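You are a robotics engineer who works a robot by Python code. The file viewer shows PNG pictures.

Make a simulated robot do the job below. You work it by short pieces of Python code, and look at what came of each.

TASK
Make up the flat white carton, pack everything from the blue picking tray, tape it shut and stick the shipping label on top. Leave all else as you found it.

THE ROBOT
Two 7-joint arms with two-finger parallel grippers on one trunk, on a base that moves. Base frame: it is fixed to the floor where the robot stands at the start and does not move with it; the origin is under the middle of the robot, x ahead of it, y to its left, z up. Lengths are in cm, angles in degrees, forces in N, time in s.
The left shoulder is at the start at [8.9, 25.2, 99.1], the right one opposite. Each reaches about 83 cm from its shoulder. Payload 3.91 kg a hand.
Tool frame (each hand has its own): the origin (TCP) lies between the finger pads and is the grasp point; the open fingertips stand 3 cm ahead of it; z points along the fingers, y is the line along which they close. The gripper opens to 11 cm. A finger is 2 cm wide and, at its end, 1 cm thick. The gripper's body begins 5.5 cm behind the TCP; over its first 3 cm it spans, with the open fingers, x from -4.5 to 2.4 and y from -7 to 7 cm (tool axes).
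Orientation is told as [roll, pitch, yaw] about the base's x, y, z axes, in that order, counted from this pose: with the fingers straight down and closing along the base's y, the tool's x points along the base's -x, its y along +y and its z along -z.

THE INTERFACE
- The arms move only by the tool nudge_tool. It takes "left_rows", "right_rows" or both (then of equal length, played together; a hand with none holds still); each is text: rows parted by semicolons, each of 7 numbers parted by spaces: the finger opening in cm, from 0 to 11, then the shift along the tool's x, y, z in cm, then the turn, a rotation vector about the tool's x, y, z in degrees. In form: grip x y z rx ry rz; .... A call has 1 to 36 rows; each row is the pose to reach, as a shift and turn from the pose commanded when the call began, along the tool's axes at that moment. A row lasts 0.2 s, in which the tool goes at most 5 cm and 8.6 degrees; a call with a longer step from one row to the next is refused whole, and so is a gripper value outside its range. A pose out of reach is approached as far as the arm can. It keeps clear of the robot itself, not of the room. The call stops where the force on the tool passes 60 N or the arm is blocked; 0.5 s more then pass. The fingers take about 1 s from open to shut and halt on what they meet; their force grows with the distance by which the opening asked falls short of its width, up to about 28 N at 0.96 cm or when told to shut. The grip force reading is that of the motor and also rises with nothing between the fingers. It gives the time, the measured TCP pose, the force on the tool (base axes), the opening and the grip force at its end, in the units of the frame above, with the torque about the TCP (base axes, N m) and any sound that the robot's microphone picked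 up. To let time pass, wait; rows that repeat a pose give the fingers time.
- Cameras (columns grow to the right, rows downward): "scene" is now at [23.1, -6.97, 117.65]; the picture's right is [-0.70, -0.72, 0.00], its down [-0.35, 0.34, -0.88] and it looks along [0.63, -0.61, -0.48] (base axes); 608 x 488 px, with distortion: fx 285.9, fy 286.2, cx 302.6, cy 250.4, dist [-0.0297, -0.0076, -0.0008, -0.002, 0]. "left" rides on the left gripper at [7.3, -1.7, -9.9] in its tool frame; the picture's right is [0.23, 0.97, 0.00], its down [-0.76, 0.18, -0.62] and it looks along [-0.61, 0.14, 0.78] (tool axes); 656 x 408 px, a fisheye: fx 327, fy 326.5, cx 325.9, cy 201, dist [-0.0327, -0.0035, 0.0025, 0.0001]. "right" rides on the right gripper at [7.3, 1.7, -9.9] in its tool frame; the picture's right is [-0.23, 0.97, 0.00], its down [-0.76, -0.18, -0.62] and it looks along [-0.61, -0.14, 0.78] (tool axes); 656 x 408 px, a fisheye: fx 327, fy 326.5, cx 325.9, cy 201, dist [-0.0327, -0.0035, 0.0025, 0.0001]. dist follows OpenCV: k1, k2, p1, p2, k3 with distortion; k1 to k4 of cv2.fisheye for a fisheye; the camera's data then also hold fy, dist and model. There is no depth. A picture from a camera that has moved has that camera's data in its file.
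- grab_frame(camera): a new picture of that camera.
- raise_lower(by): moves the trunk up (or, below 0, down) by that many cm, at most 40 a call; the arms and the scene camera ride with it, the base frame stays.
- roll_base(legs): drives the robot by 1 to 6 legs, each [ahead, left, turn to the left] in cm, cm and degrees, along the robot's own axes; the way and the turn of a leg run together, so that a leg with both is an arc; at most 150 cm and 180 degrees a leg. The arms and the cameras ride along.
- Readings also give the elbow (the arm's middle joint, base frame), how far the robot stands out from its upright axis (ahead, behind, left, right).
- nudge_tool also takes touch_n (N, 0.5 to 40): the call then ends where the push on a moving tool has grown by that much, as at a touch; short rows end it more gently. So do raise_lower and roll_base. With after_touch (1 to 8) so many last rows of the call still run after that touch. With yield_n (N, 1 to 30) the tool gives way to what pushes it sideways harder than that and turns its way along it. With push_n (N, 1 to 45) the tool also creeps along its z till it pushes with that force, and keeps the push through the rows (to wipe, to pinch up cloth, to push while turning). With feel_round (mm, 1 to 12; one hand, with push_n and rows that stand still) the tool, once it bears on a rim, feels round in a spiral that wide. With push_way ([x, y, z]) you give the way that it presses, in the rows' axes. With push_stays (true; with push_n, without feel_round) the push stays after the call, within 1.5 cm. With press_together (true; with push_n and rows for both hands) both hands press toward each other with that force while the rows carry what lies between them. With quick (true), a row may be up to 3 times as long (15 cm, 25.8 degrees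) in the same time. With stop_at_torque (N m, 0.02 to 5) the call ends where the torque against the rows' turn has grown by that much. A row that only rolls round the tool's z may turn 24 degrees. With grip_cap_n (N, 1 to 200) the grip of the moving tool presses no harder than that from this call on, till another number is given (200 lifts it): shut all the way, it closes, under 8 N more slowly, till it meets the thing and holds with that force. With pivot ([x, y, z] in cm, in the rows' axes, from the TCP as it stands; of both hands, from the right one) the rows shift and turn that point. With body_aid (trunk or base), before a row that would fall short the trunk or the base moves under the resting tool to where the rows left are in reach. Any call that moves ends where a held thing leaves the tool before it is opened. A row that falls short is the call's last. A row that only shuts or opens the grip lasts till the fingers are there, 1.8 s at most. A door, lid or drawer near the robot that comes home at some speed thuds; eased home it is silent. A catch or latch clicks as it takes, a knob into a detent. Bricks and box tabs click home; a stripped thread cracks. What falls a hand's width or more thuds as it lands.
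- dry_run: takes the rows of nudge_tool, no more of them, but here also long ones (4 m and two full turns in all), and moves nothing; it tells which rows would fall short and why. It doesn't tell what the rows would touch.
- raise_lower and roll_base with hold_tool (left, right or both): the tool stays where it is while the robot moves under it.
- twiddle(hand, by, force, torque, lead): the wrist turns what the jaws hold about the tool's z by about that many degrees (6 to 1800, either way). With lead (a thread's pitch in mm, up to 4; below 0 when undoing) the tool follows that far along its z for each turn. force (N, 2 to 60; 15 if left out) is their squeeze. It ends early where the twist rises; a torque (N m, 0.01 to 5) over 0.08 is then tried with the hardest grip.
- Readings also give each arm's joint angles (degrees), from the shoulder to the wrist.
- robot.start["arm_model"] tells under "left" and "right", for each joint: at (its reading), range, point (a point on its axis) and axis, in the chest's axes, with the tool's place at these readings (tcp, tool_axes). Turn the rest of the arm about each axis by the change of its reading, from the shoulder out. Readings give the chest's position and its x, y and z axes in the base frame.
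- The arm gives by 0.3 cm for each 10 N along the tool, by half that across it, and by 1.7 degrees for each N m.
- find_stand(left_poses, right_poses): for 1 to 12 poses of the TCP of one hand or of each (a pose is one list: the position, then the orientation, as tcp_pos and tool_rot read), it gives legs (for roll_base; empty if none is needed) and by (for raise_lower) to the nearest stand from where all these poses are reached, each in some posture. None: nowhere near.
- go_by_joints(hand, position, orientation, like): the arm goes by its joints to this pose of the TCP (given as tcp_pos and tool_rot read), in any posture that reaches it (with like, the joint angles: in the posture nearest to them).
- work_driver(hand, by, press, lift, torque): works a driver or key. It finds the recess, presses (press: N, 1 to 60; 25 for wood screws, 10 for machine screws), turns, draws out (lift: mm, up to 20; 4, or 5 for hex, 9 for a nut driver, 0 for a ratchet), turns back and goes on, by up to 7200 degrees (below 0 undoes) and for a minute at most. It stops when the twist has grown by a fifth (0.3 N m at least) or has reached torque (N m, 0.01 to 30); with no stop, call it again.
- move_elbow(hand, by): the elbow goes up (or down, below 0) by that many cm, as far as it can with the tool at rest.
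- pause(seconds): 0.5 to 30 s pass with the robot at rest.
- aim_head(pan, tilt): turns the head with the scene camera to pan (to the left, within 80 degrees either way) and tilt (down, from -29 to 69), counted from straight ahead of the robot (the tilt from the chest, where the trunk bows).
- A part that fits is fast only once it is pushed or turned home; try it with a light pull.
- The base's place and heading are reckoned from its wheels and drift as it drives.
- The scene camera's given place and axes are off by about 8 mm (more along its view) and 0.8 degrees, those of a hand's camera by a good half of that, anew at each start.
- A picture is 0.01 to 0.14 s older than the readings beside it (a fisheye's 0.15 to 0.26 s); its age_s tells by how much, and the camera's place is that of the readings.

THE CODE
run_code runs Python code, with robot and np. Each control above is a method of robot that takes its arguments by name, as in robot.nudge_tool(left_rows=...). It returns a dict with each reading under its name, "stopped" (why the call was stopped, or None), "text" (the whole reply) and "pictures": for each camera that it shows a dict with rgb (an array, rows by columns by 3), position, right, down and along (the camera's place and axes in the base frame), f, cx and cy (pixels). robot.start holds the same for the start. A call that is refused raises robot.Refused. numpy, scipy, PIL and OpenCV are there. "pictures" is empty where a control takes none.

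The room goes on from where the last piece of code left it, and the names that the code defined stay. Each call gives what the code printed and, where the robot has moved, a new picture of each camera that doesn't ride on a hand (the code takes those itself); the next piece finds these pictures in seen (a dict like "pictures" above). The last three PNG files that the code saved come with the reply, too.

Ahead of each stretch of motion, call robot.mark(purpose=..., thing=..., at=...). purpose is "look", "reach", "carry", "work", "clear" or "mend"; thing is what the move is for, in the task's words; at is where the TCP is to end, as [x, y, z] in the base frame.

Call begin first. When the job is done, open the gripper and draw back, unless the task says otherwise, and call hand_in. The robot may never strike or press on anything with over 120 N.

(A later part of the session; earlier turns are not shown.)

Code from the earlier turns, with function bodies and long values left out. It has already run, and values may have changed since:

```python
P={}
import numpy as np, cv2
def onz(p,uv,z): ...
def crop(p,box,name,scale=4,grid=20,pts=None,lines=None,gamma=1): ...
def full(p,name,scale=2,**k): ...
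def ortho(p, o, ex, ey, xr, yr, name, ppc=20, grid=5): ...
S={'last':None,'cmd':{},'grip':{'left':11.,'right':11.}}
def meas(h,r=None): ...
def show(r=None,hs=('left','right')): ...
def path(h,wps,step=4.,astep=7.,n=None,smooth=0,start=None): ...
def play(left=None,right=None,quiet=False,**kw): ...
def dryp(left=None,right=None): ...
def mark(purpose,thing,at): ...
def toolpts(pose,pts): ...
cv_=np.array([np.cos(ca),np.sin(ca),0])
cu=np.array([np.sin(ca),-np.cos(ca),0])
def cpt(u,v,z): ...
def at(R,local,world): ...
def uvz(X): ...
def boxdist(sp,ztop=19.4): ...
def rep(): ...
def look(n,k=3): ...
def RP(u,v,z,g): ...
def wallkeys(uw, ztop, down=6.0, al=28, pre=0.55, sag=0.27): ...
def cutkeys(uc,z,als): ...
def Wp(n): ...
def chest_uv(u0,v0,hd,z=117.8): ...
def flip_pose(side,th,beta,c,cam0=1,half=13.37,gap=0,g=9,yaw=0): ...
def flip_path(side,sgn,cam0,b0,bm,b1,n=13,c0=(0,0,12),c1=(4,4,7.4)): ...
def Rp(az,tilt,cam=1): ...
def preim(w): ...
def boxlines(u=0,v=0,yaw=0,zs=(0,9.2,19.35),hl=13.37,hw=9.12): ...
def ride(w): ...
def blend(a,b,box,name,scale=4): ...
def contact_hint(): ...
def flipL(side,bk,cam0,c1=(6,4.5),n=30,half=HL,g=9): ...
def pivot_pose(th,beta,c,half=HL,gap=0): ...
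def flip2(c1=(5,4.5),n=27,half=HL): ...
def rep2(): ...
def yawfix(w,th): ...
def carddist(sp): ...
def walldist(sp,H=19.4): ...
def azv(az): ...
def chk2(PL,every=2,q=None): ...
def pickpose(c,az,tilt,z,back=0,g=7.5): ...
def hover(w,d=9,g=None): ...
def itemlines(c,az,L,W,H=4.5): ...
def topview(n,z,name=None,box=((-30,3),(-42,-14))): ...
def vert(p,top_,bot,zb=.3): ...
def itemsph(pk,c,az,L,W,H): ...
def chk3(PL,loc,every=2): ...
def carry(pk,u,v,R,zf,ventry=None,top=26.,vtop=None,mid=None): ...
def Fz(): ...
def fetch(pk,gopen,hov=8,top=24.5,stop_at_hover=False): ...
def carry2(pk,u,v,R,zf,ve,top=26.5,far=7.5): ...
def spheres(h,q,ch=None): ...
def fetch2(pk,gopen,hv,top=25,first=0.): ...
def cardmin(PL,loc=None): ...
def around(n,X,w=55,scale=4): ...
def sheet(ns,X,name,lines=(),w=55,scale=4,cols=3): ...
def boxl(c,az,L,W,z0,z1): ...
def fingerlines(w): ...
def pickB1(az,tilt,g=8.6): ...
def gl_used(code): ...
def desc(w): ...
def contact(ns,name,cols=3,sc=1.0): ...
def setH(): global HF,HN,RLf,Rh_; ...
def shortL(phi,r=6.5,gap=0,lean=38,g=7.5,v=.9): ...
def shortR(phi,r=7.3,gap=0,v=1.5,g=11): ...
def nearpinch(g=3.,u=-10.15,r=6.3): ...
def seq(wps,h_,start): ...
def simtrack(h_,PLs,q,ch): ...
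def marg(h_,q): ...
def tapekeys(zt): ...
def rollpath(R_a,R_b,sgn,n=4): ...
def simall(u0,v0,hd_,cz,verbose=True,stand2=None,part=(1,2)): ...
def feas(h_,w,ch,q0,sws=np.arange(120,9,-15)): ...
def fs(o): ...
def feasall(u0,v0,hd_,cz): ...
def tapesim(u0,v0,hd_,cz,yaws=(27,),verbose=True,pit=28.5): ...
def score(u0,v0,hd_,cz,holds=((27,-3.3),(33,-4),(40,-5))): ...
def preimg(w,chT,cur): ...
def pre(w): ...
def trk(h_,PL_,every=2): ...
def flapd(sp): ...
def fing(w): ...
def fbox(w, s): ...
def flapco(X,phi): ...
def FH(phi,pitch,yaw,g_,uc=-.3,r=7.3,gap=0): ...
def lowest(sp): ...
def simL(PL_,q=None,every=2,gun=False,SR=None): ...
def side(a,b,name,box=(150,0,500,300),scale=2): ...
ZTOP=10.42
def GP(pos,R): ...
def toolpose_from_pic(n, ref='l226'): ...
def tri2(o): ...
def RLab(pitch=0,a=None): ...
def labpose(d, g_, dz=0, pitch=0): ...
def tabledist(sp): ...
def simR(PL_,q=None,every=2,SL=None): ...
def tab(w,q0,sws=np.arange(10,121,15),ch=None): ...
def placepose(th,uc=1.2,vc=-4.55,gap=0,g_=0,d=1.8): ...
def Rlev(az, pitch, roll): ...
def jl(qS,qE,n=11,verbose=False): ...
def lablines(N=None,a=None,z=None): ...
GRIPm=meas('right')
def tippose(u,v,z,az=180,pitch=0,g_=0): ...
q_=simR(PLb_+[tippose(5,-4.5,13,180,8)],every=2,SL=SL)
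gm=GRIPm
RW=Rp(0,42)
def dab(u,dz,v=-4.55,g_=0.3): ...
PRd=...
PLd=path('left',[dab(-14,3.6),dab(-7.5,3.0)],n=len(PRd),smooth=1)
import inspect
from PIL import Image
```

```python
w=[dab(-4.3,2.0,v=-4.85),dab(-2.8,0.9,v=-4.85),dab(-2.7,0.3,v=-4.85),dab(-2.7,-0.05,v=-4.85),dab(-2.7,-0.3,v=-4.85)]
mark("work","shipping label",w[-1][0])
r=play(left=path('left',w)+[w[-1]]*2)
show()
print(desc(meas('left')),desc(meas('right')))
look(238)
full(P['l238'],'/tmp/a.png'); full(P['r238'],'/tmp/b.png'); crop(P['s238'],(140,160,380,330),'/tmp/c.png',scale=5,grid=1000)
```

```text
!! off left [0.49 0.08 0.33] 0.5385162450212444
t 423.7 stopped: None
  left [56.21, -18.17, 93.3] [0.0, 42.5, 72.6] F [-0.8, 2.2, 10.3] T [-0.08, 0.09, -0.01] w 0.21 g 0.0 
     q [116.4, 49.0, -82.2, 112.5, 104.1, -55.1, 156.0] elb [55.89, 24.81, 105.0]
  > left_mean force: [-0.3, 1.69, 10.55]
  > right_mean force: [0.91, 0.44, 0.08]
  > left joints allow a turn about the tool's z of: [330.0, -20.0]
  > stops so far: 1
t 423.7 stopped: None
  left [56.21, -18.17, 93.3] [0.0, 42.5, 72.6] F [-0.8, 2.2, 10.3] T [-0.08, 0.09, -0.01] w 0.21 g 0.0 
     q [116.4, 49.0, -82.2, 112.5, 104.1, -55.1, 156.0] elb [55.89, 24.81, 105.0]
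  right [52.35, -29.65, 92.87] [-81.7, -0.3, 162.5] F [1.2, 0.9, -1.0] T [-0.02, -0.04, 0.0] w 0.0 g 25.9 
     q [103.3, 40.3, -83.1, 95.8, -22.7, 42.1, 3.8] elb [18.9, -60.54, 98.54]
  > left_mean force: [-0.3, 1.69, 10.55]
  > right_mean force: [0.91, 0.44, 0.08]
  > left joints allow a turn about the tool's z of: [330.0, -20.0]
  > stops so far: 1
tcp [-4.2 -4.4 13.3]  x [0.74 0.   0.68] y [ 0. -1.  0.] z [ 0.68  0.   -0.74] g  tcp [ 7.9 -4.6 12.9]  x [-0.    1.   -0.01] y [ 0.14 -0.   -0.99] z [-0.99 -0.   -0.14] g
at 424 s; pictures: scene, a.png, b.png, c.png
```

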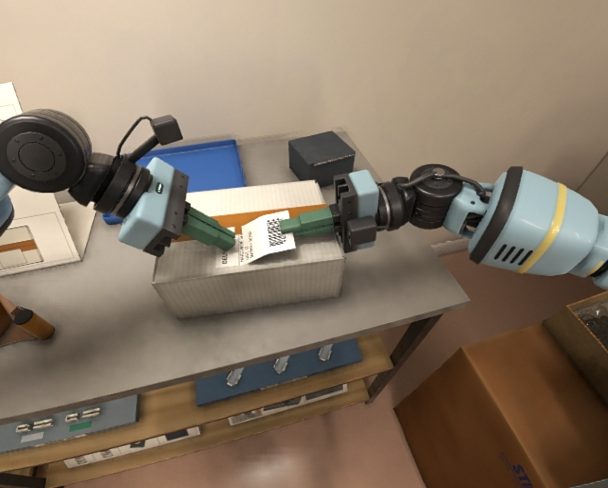

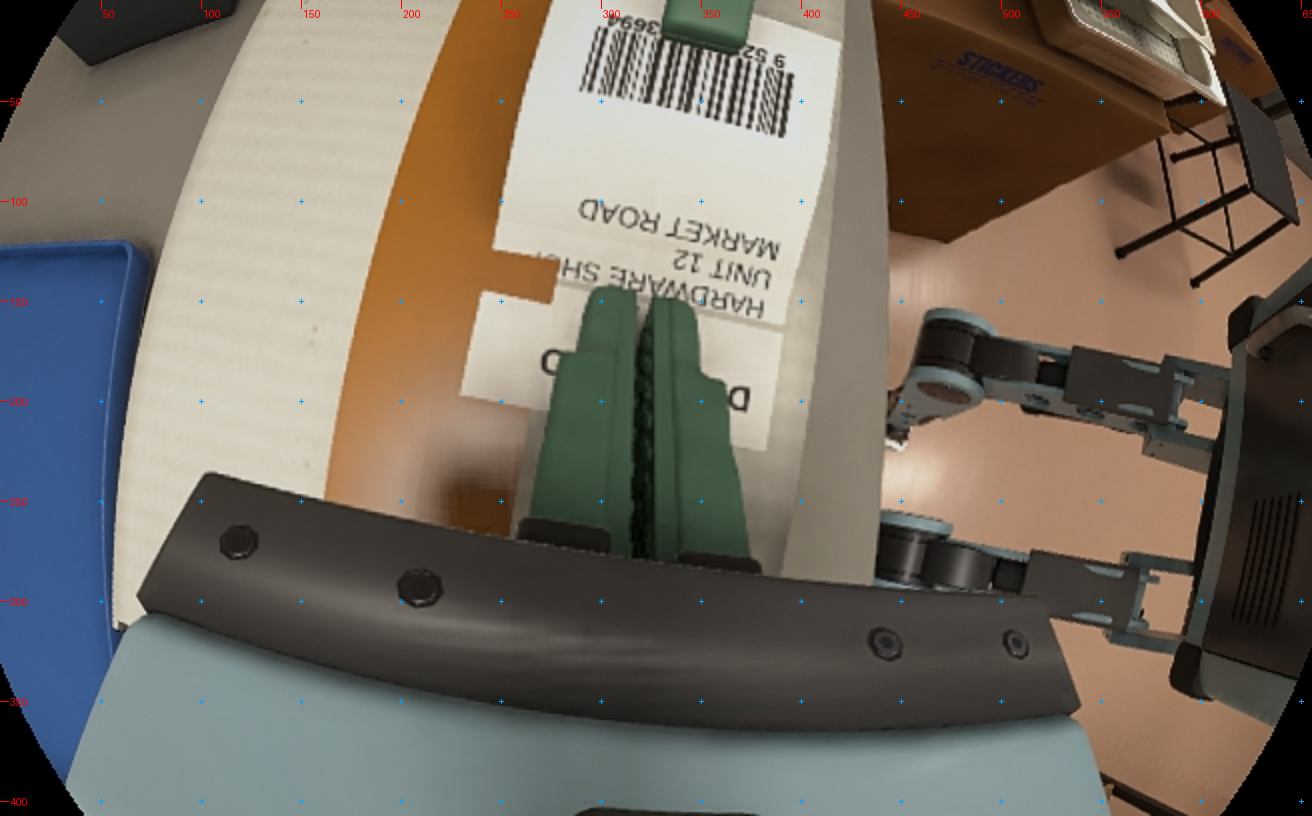

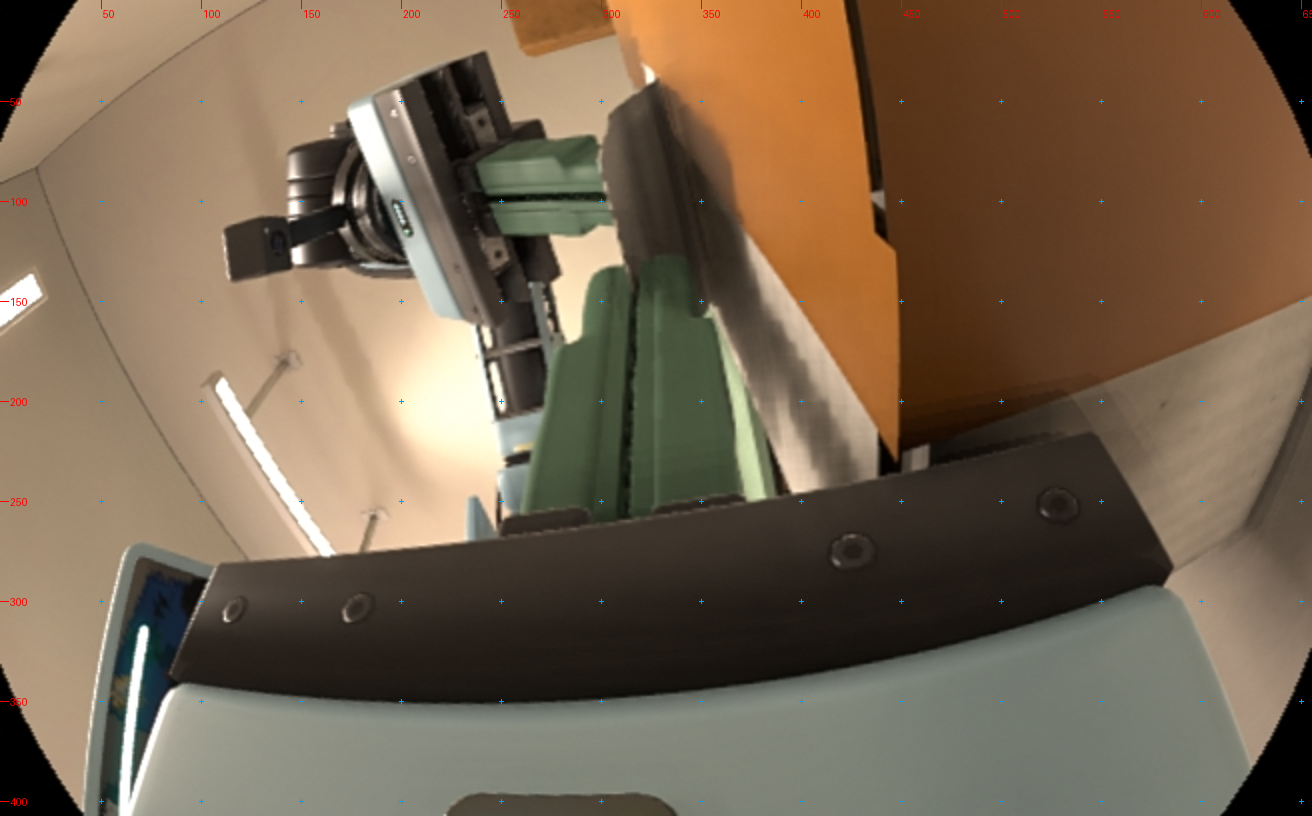

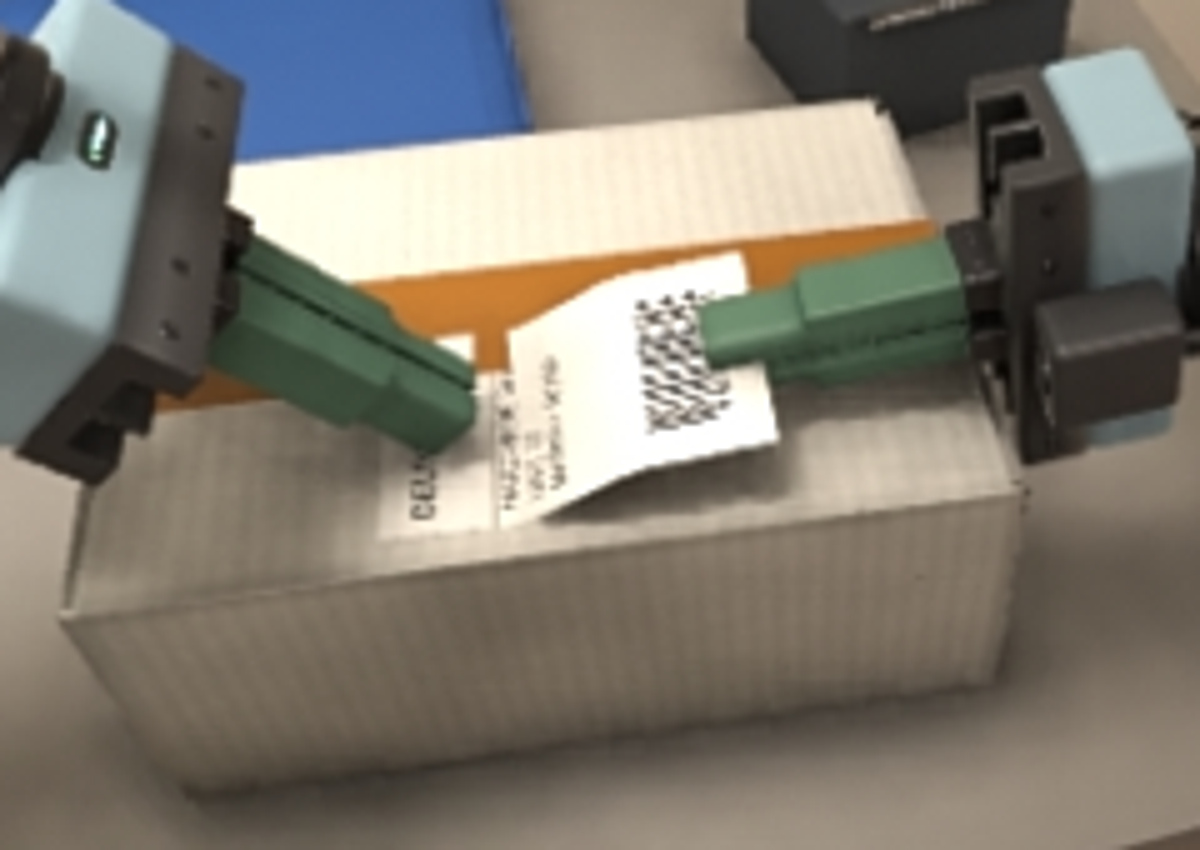

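```python
wr=[tippose(5.2,-4.45,12.8,180,8,1.2),tippose(5.3,-4.45,12.8,180,8,1.2),tippose(5.6,-4.45,12.8,180,8,1.2),tippose(7.2,-4.45,12.9,180,8,1.2),tippose(10,-4.45,13.2,180,8,1.2),tippose(13.5,-4.6,14.2,180,8,1.2),tippose(16.5,-4.8,15.8,180,8,1.2)]
print(dryp(right=wr))
mark("clear","shipping label",wr[-1][0])
r=play(right=wr)
show()
look(239)
full(P['l239'],'/tmp/a.png'); full(P['r239'],'/tmp/b.png'); crop(P['s239'],(140,160,380,330),'/tmp/c.png',scale=5,grid=1000)
```

```text
7 of 7 rows: every row is in reach
{'stopped': None, 'text': 'every row is in reach', 'every row is in reach': '', 'pictures': {}}
t 426.3 stopped: None
  right [48.57, -40.54, 95.99] [-81.7, -0.3, 162.5] F [0.4, -1.5, -0.3] T [0.0, 0.0, -0.03] w 1.23 g 0.1 
     q [103.7, 52.6, -78.0, 93.5, -19.6, 57.3, 3.3] elb [12.77, -63.76, 100.33]
  > right joints allow a turn about the tool's z of: [210.0, -200.0]
  > stops so far: 1
t 426.3 stopped: None
  left [56.21, -18.17, 93.3] [-0.2, 42.5, 72.6] F [-0.1, 0.8, 8.9] T [-0.05, 0.04, -0.03] w 0.21 g 0.1 
     q [116.4, 49.0, -82.2, 112.5, 104.0, -55.1, 156.0] elb [55.89, 24.81, 105.0]
  right [48.57, -40.54, 95.99] [-81.7, -0.3, 162.5] F [0.4, -1.5, -0.3] T [0.0, 0.0, -0.03] w 1.23 g 0.1 
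     q [103.7, 52.6, -78.0, 93.5, -19.6, 57.3, 3.3] elb [12.77, -63.76, 100.33]
  > right joints allow a turn about the tool's z of: [210.0, -200.0]
  > stops so far: 1
at 426 s; pictures: scene, a.png, b.png, c.png
```

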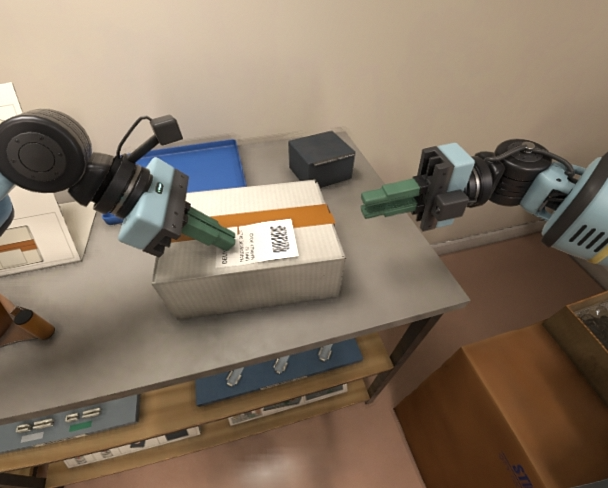

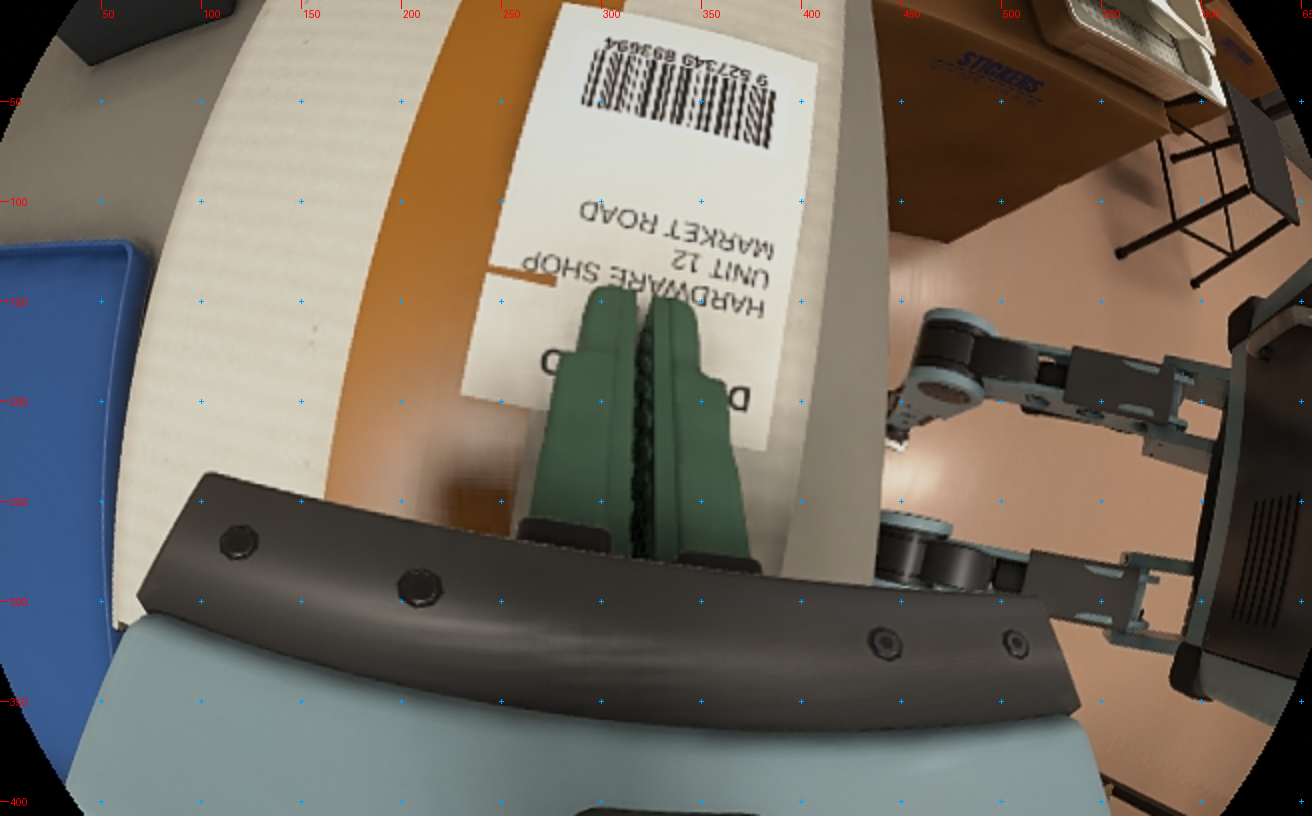

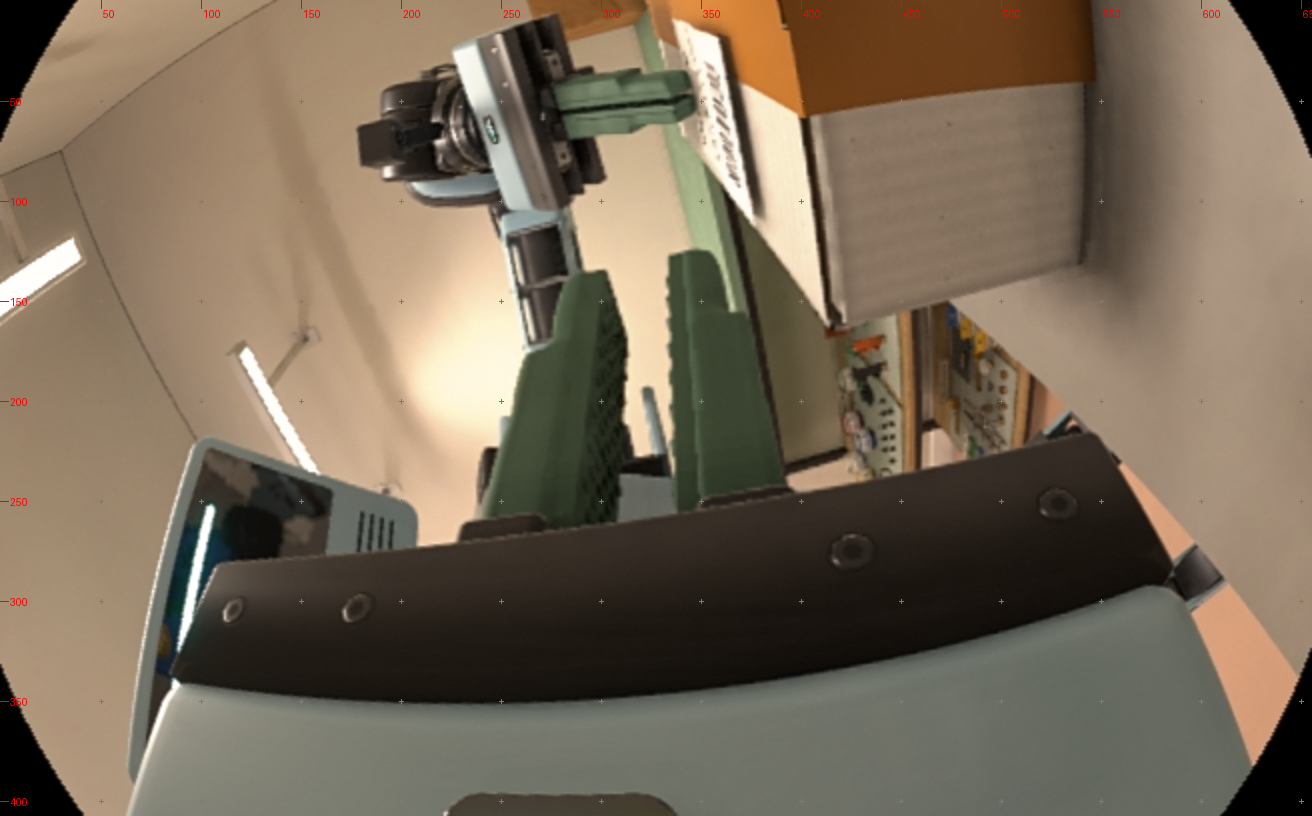

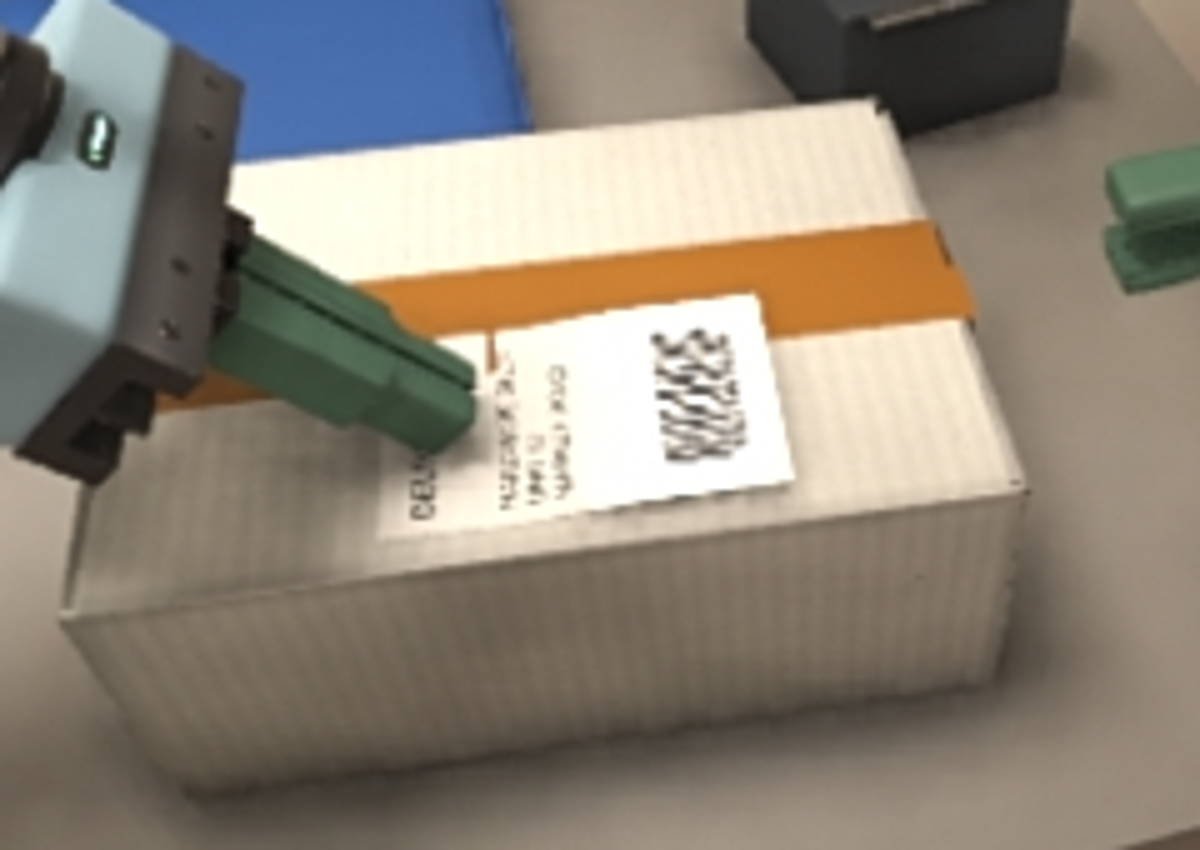

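```python
V=-4.9
w1=[dab(-2.5,0.8,V),dab(0.2,1.4,V),dab(1.4,0.7,V),dab(1.45,0.1,V),dab(1.45,-0.35,V),dab(1.45,-0.35,V),dab(1.45,-0.35,V)]
mark("work","shipping label",w1[-1][0])
r=play(left=w1)
look(240)
print(desc(meas('left')))
full(P['l240'],'/tmp/a.png'); crop(P['r240'],(250,0,500,200),'/tmp/b.png',scale=5,grid=1000); crop(P['s240'],(140,160,380,330),'/tmp/c.png',scale=5,grid=1000)
```

```text
!! off left [0.41 0.11 0.51] 0.7898683019775761
t 427.8 stopped: None
  left [54.83, -22.08, 93.43] [-0.2, 42.7, 72.6] F [-0.5, 0.0, 11.1] T [-0.1, 0.06, -0.02] w 0.21 g 0.0 
     q [118.2, 42.5, -84.1, 110.4, 101.1, -53.2, 161.2] elb [56.73, 20.63, 105.13]
  > left_mean force: [-0.48, 0.44, 11.62]
  > right_mean force: [-0.56, 0.02, 0.24]
  > left joints allow a turn about the tool's z of: [330.0, -10.0]
  > stops so far: 1
tcp [-0.  -4.5 13.5]  x [0.73 0.   0.68] y [ 0.01 -1.   -0.  ] z [ 0.68  0.01 -0.73] g
at 428 s; pictures: scene, a.png, b.png, c.png
```

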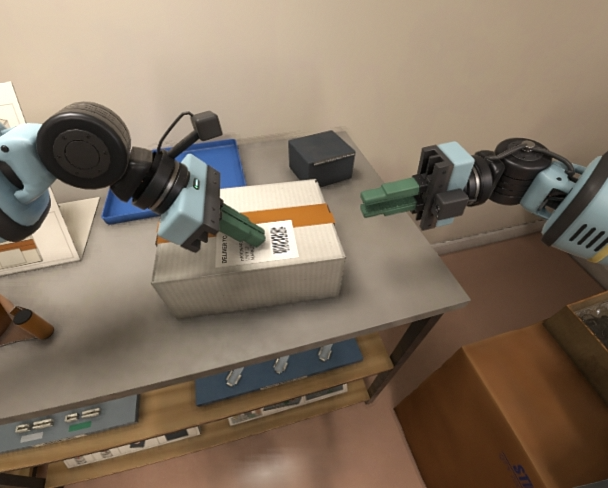

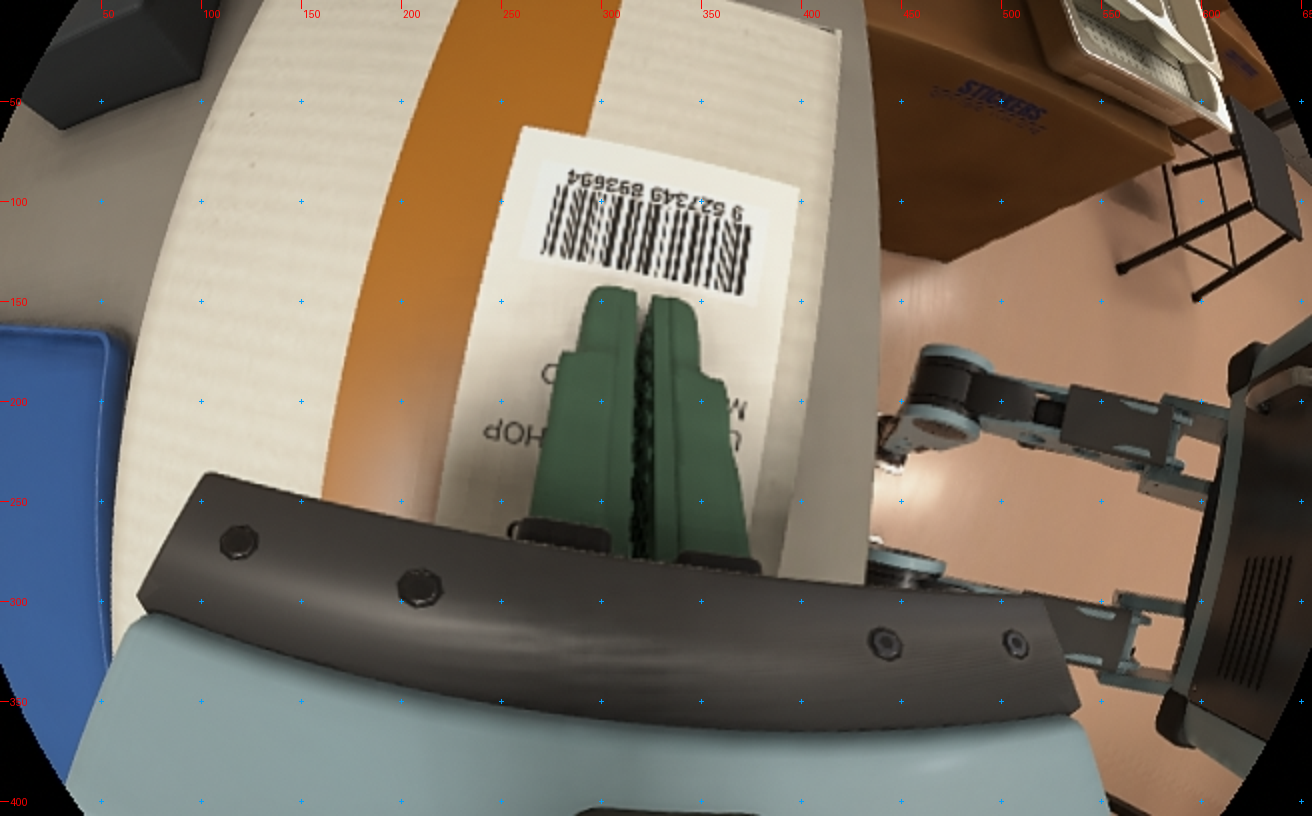

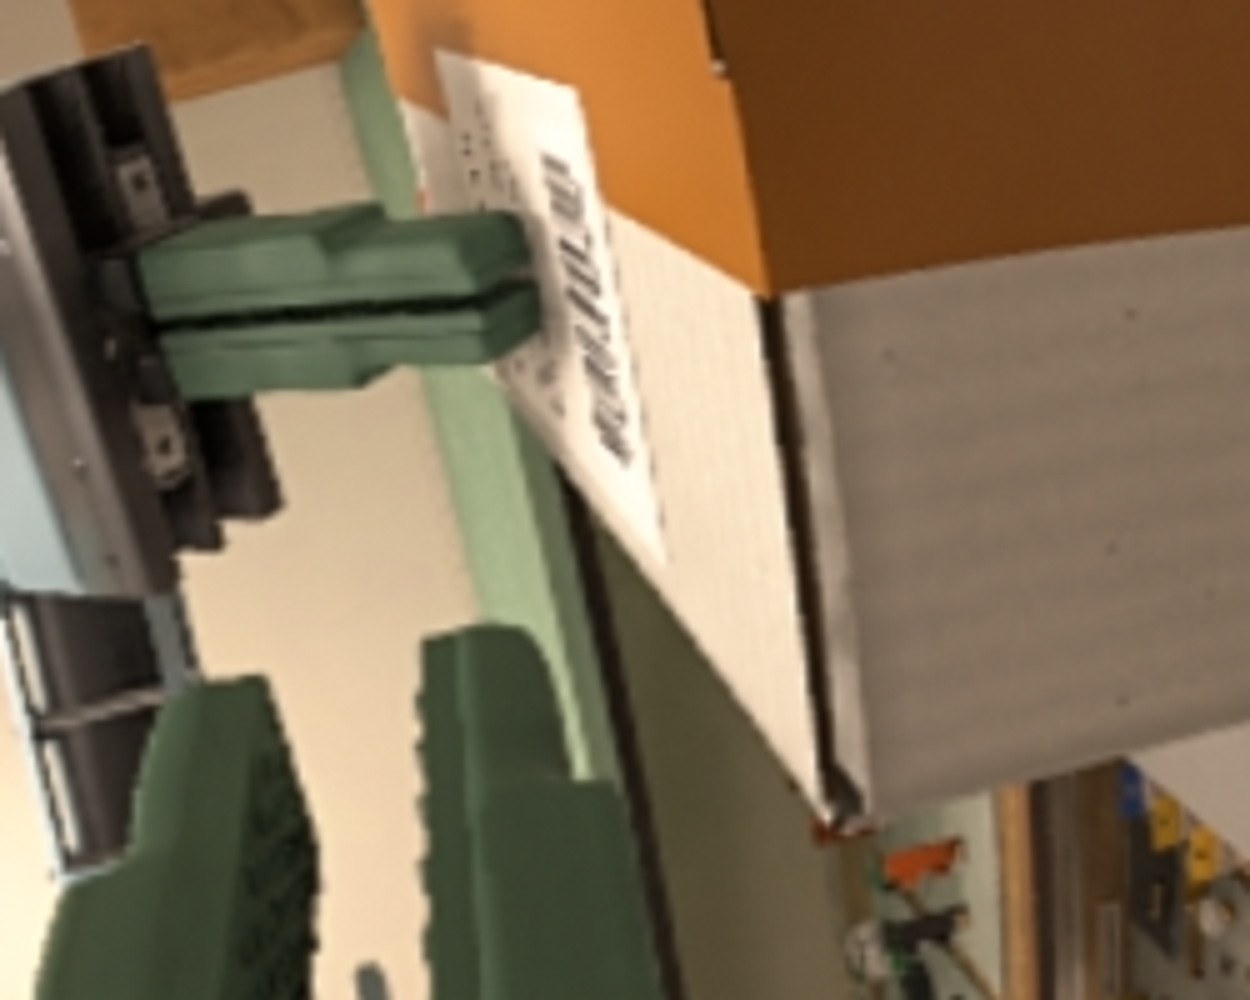

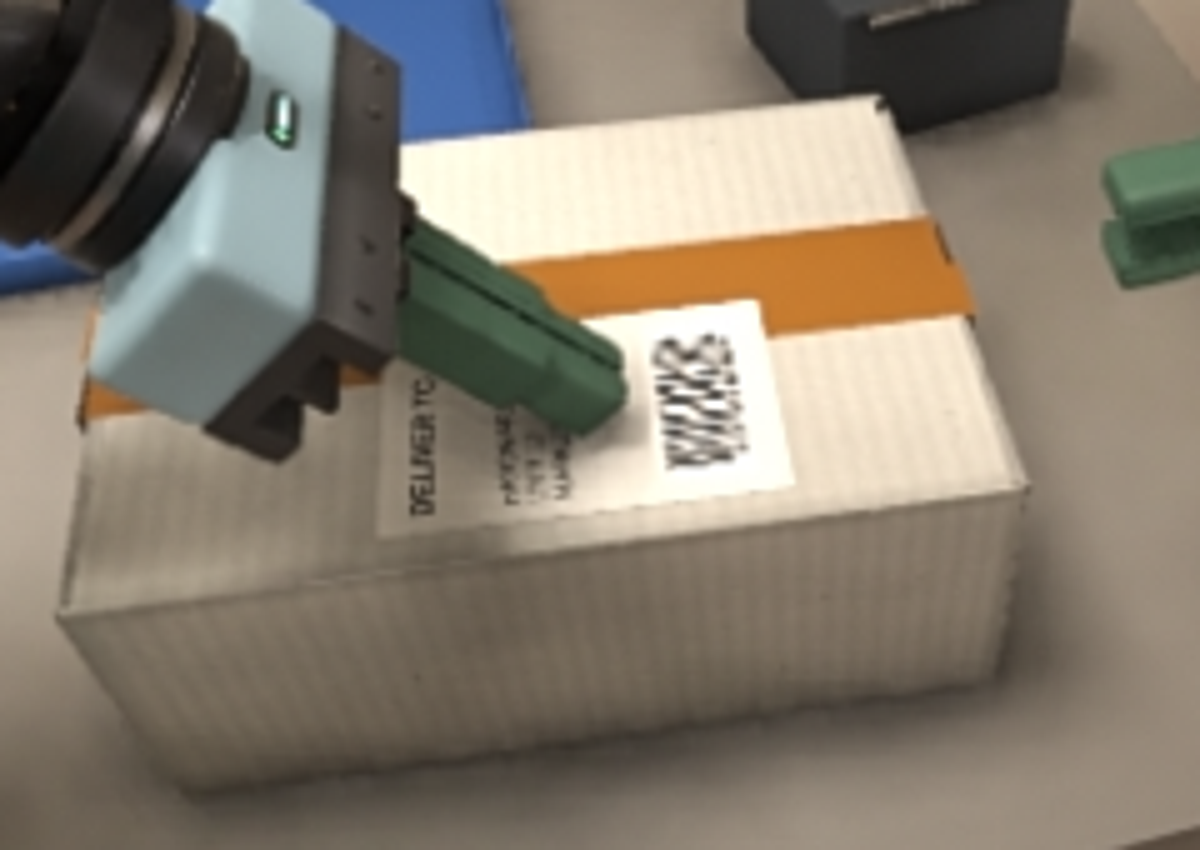

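```python
w2=[dab(1.6,0.8,V),dab(4.0,1.3,V),dab(5.2,0.7,V),dab(5.25,0.1,V),dab(5.25,-0.35,V),dab(5.25,-0.35,V),dab(5.25,-0.35,V)]
print(dryp(left=w2))
mark("work","shipping label",w2[-1][0])
r=play(left=w2)
look(241)
print(desc(meas('left')))
full(P['l241'],'/tmp/a.png'); crop(P['r241'],(250,0,500,200),'/tmp/b.png',scale=5,grid=1000); crop(P['s241'],(140,160,380,330),'/tmp/c.png',scale=5,grid=1000)
```

```text
7 of 7 rows: every row is in reach
{'stopped': None, 'text': 'every row is in reach', 'every row is in reach': '', 'pictures': {}}
!! off left [0.48 0.2  0.62] 0.6787366188972199
t 429.3 stopped: None
  left [53.75, -25.61, 93.54] [-0.2, 42.5, 72.7] F [-0.2, 2.1, 11.3] T [-0.09, 0.04, 0.02] w 0.21 g 0.0 
     q [119.8, 36.4, -85.5, 107.4, 99.2, -52.1, 164.9] elb [57.53, 17.58, 105.25]
  > left_mean force: [-0.36, 1.63, 11.03]
  > right_mean force: [-0.23, -0.18, 0.09]
  > left joints allow a turn about the tool's z of: [330.0, -10.0]
  > stops so far: 1
tcp [ 3.7 -4.5 13.6]  x [0.74 0.   0.68] y [ 0.01 -1.   -0.  ] z [ 0.68  0.01 -0.74] g
at 429 s; pictures: scene, a.png, b.png, c.png
```

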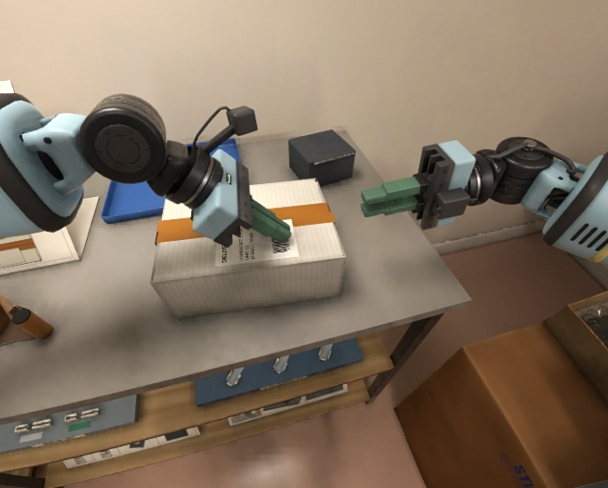

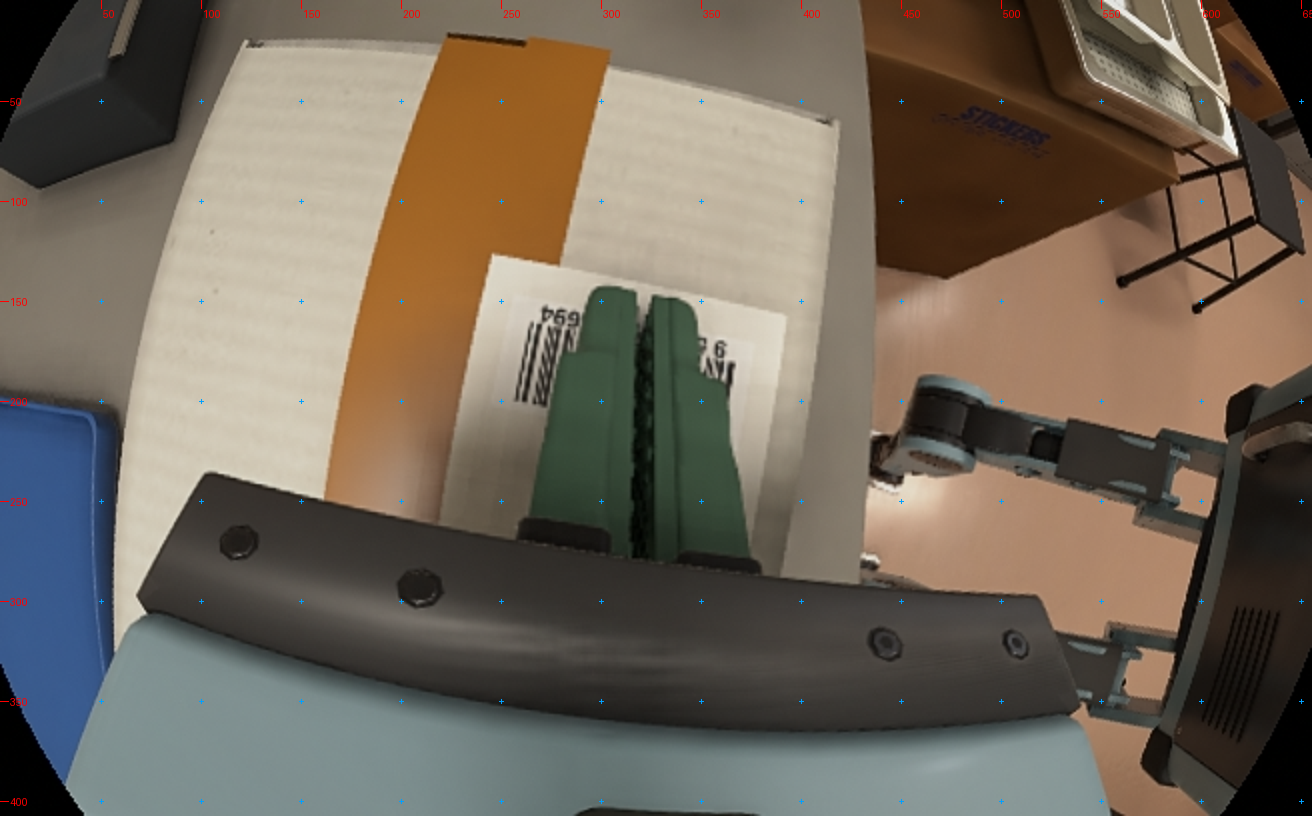

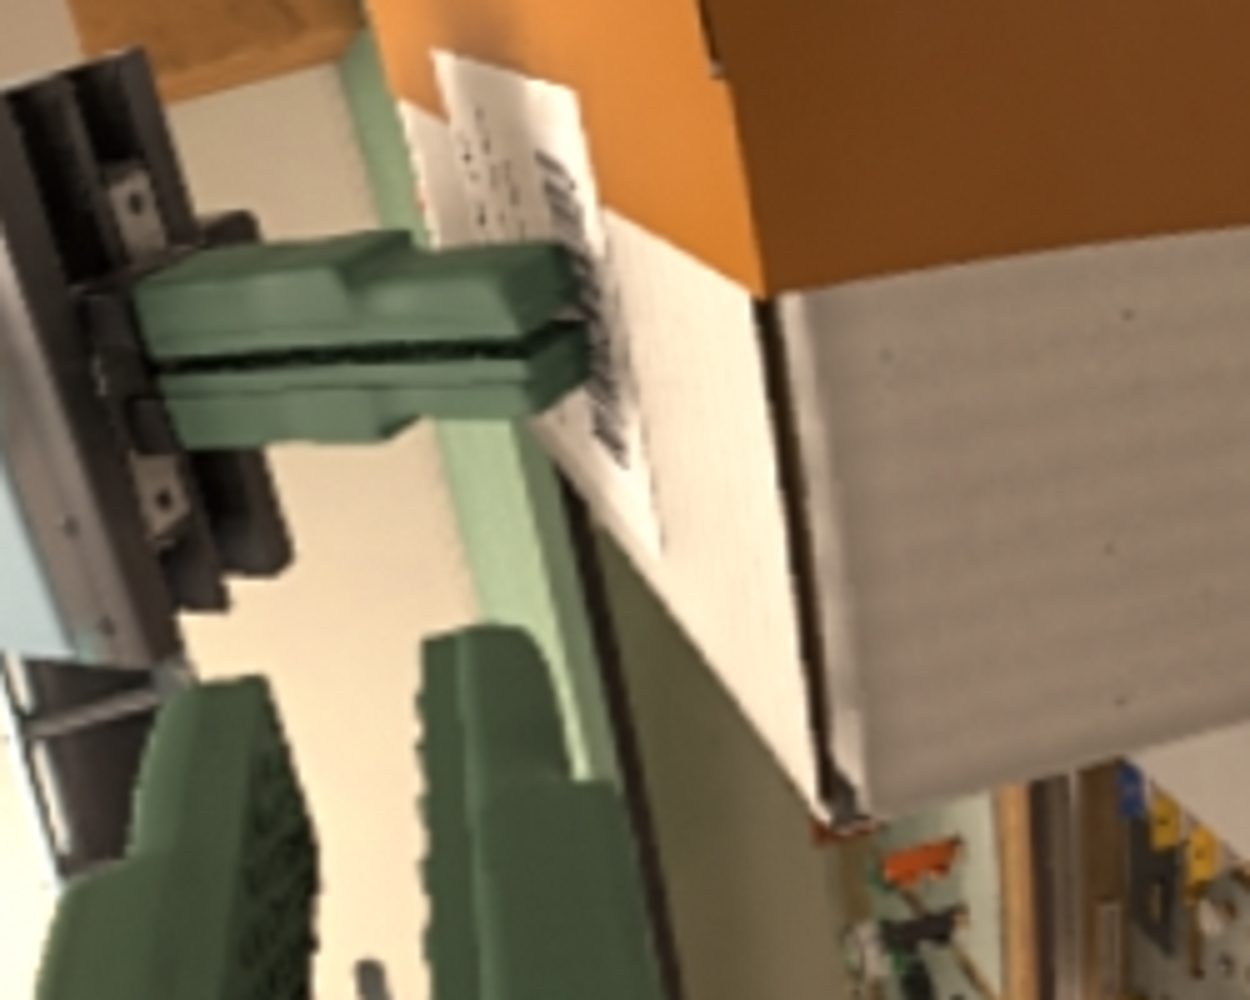

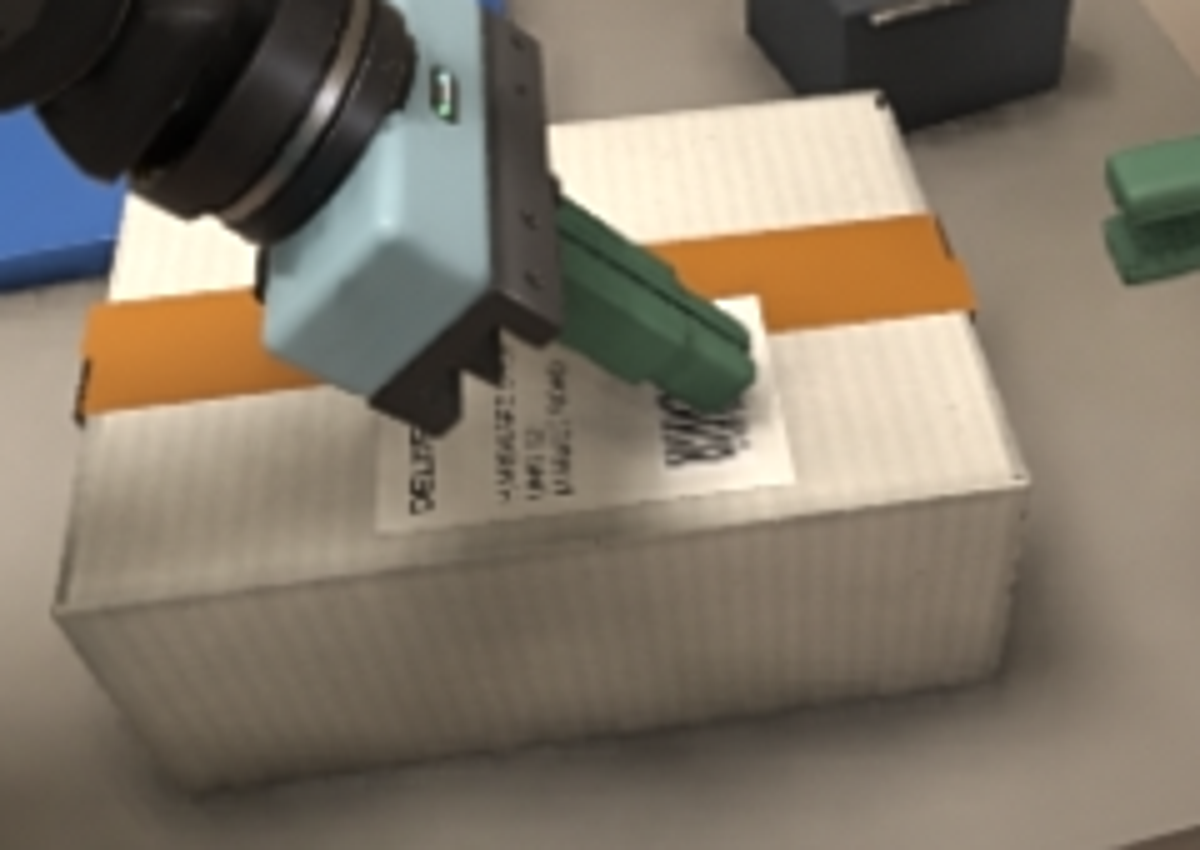

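```python
wl=path('left',[dab(5.1,1.5,V),dab(2.5,5.0,-5.5,2.5),dab(-5,9,-7,6),dab(-14,11.5,-8.5,8)],step=4.0)
n=len(wl)
wr=path('right',[tippose(21.5,-5.0,21.0,180,8,8)],n=n)
print(n,len(wr))
print(dryp(left=wl,right=wr)['text'])
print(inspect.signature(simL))
try:
    print(simL(wl))
except Exception as e: print('err',e)
for w in wl: print(w[0].round(1), desc(w))
```

```text
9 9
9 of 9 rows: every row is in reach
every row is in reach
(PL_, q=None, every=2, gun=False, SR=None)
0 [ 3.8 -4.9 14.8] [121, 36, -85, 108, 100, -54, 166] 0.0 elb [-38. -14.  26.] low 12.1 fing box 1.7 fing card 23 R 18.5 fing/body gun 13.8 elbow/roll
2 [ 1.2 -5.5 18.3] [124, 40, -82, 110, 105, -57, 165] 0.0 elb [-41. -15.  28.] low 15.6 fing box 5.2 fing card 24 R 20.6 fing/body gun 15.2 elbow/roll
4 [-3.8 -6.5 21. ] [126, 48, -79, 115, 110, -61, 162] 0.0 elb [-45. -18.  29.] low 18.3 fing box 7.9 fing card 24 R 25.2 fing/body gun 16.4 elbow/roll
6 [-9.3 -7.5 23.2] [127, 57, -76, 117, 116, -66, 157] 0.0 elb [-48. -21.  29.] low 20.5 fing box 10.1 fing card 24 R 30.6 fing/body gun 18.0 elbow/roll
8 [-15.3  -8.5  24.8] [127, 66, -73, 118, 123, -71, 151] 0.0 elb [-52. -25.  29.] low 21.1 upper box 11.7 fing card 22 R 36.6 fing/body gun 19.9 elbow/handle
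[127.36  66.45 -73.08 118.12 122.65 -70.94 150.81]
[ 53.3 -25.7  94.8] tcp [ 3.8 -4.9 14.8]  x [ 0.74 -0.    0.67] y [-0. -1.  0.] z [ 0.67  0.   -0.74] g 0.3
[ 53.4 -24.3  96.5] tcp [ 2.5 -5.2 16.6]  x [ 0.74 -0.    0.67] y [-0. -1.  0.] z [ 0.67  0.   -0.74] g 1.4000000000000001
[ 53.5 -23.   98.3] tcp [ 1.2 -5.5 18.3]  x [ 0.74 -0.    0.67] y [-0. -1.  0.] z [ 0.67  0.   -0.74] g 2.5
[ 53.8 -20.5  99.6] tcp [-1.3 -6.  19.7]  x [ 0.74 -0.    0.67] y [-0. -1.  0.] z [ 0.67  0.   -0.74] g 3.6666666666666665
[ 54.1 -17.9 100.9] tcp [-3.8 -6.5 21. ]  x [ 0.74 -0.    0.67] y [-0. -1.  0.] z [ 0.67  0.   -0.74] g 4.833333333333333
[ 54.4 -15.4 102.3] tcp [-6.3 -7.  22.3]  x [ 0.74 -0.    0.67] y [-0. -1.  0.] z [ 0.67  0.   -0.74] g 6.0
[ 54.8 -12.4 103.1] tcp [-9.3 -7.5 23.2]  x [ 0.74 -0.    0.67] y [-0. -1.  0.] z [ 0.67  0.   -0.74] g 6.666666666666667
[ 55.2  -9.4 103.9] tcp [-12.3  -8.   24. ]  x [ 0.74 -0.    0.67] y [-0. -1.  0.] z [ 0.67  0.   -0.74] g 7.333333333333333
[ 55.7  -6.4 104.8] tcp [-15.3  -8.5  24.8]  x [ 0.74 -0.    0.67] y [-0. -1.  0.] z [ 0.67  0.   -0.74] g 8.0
at 429 s; pictures: scene
```

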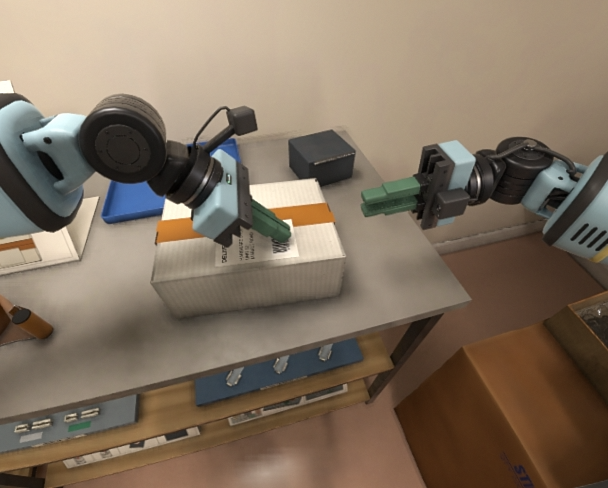

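```python
mark("clear","shipping label",wl[-1][0])
r=play(left=wl,right=wr)
look(242)
full(P['l242'],'/tmp/a.png'); full(P['r242'],'/tmp/b.png'); full(P['s242'],'/tmp/c.png')
```

```text
t 431.6 stopped: None
  left [55.74, -6.35, 104.71] [0.0, 42.1, 72.7] F [0.8, 0.2, -0.8] T [0.0, 0.01, 0.03] w 7.97 g 0.0 
     q [125.3, 66.4, -71.6, 118.2, 121.7, -70.9, 151.1] elb [50.98, 33.73, 108.52]
  right [47.09, -45.21, 101.45] [-81.6, -0.2, 162.2] F [0.4, -0.4, -0.3] T [-0.04, -0.02, 0.0] w 8.04 g 0.1 
     q [109.3, 57.4, -76.4, 91.4, -17.4, 64.7, 7.6] elb [10.47, -64.74, 102.95]
  > left joints allow a turn about the tool's z of: [330.0, -20.0]
  > right joints allow a turn about the tool's z of: [200.0, -210.0]
  > stops so far: 1
at 432 s; pictures: scene, a.png, b.png, c.png
```

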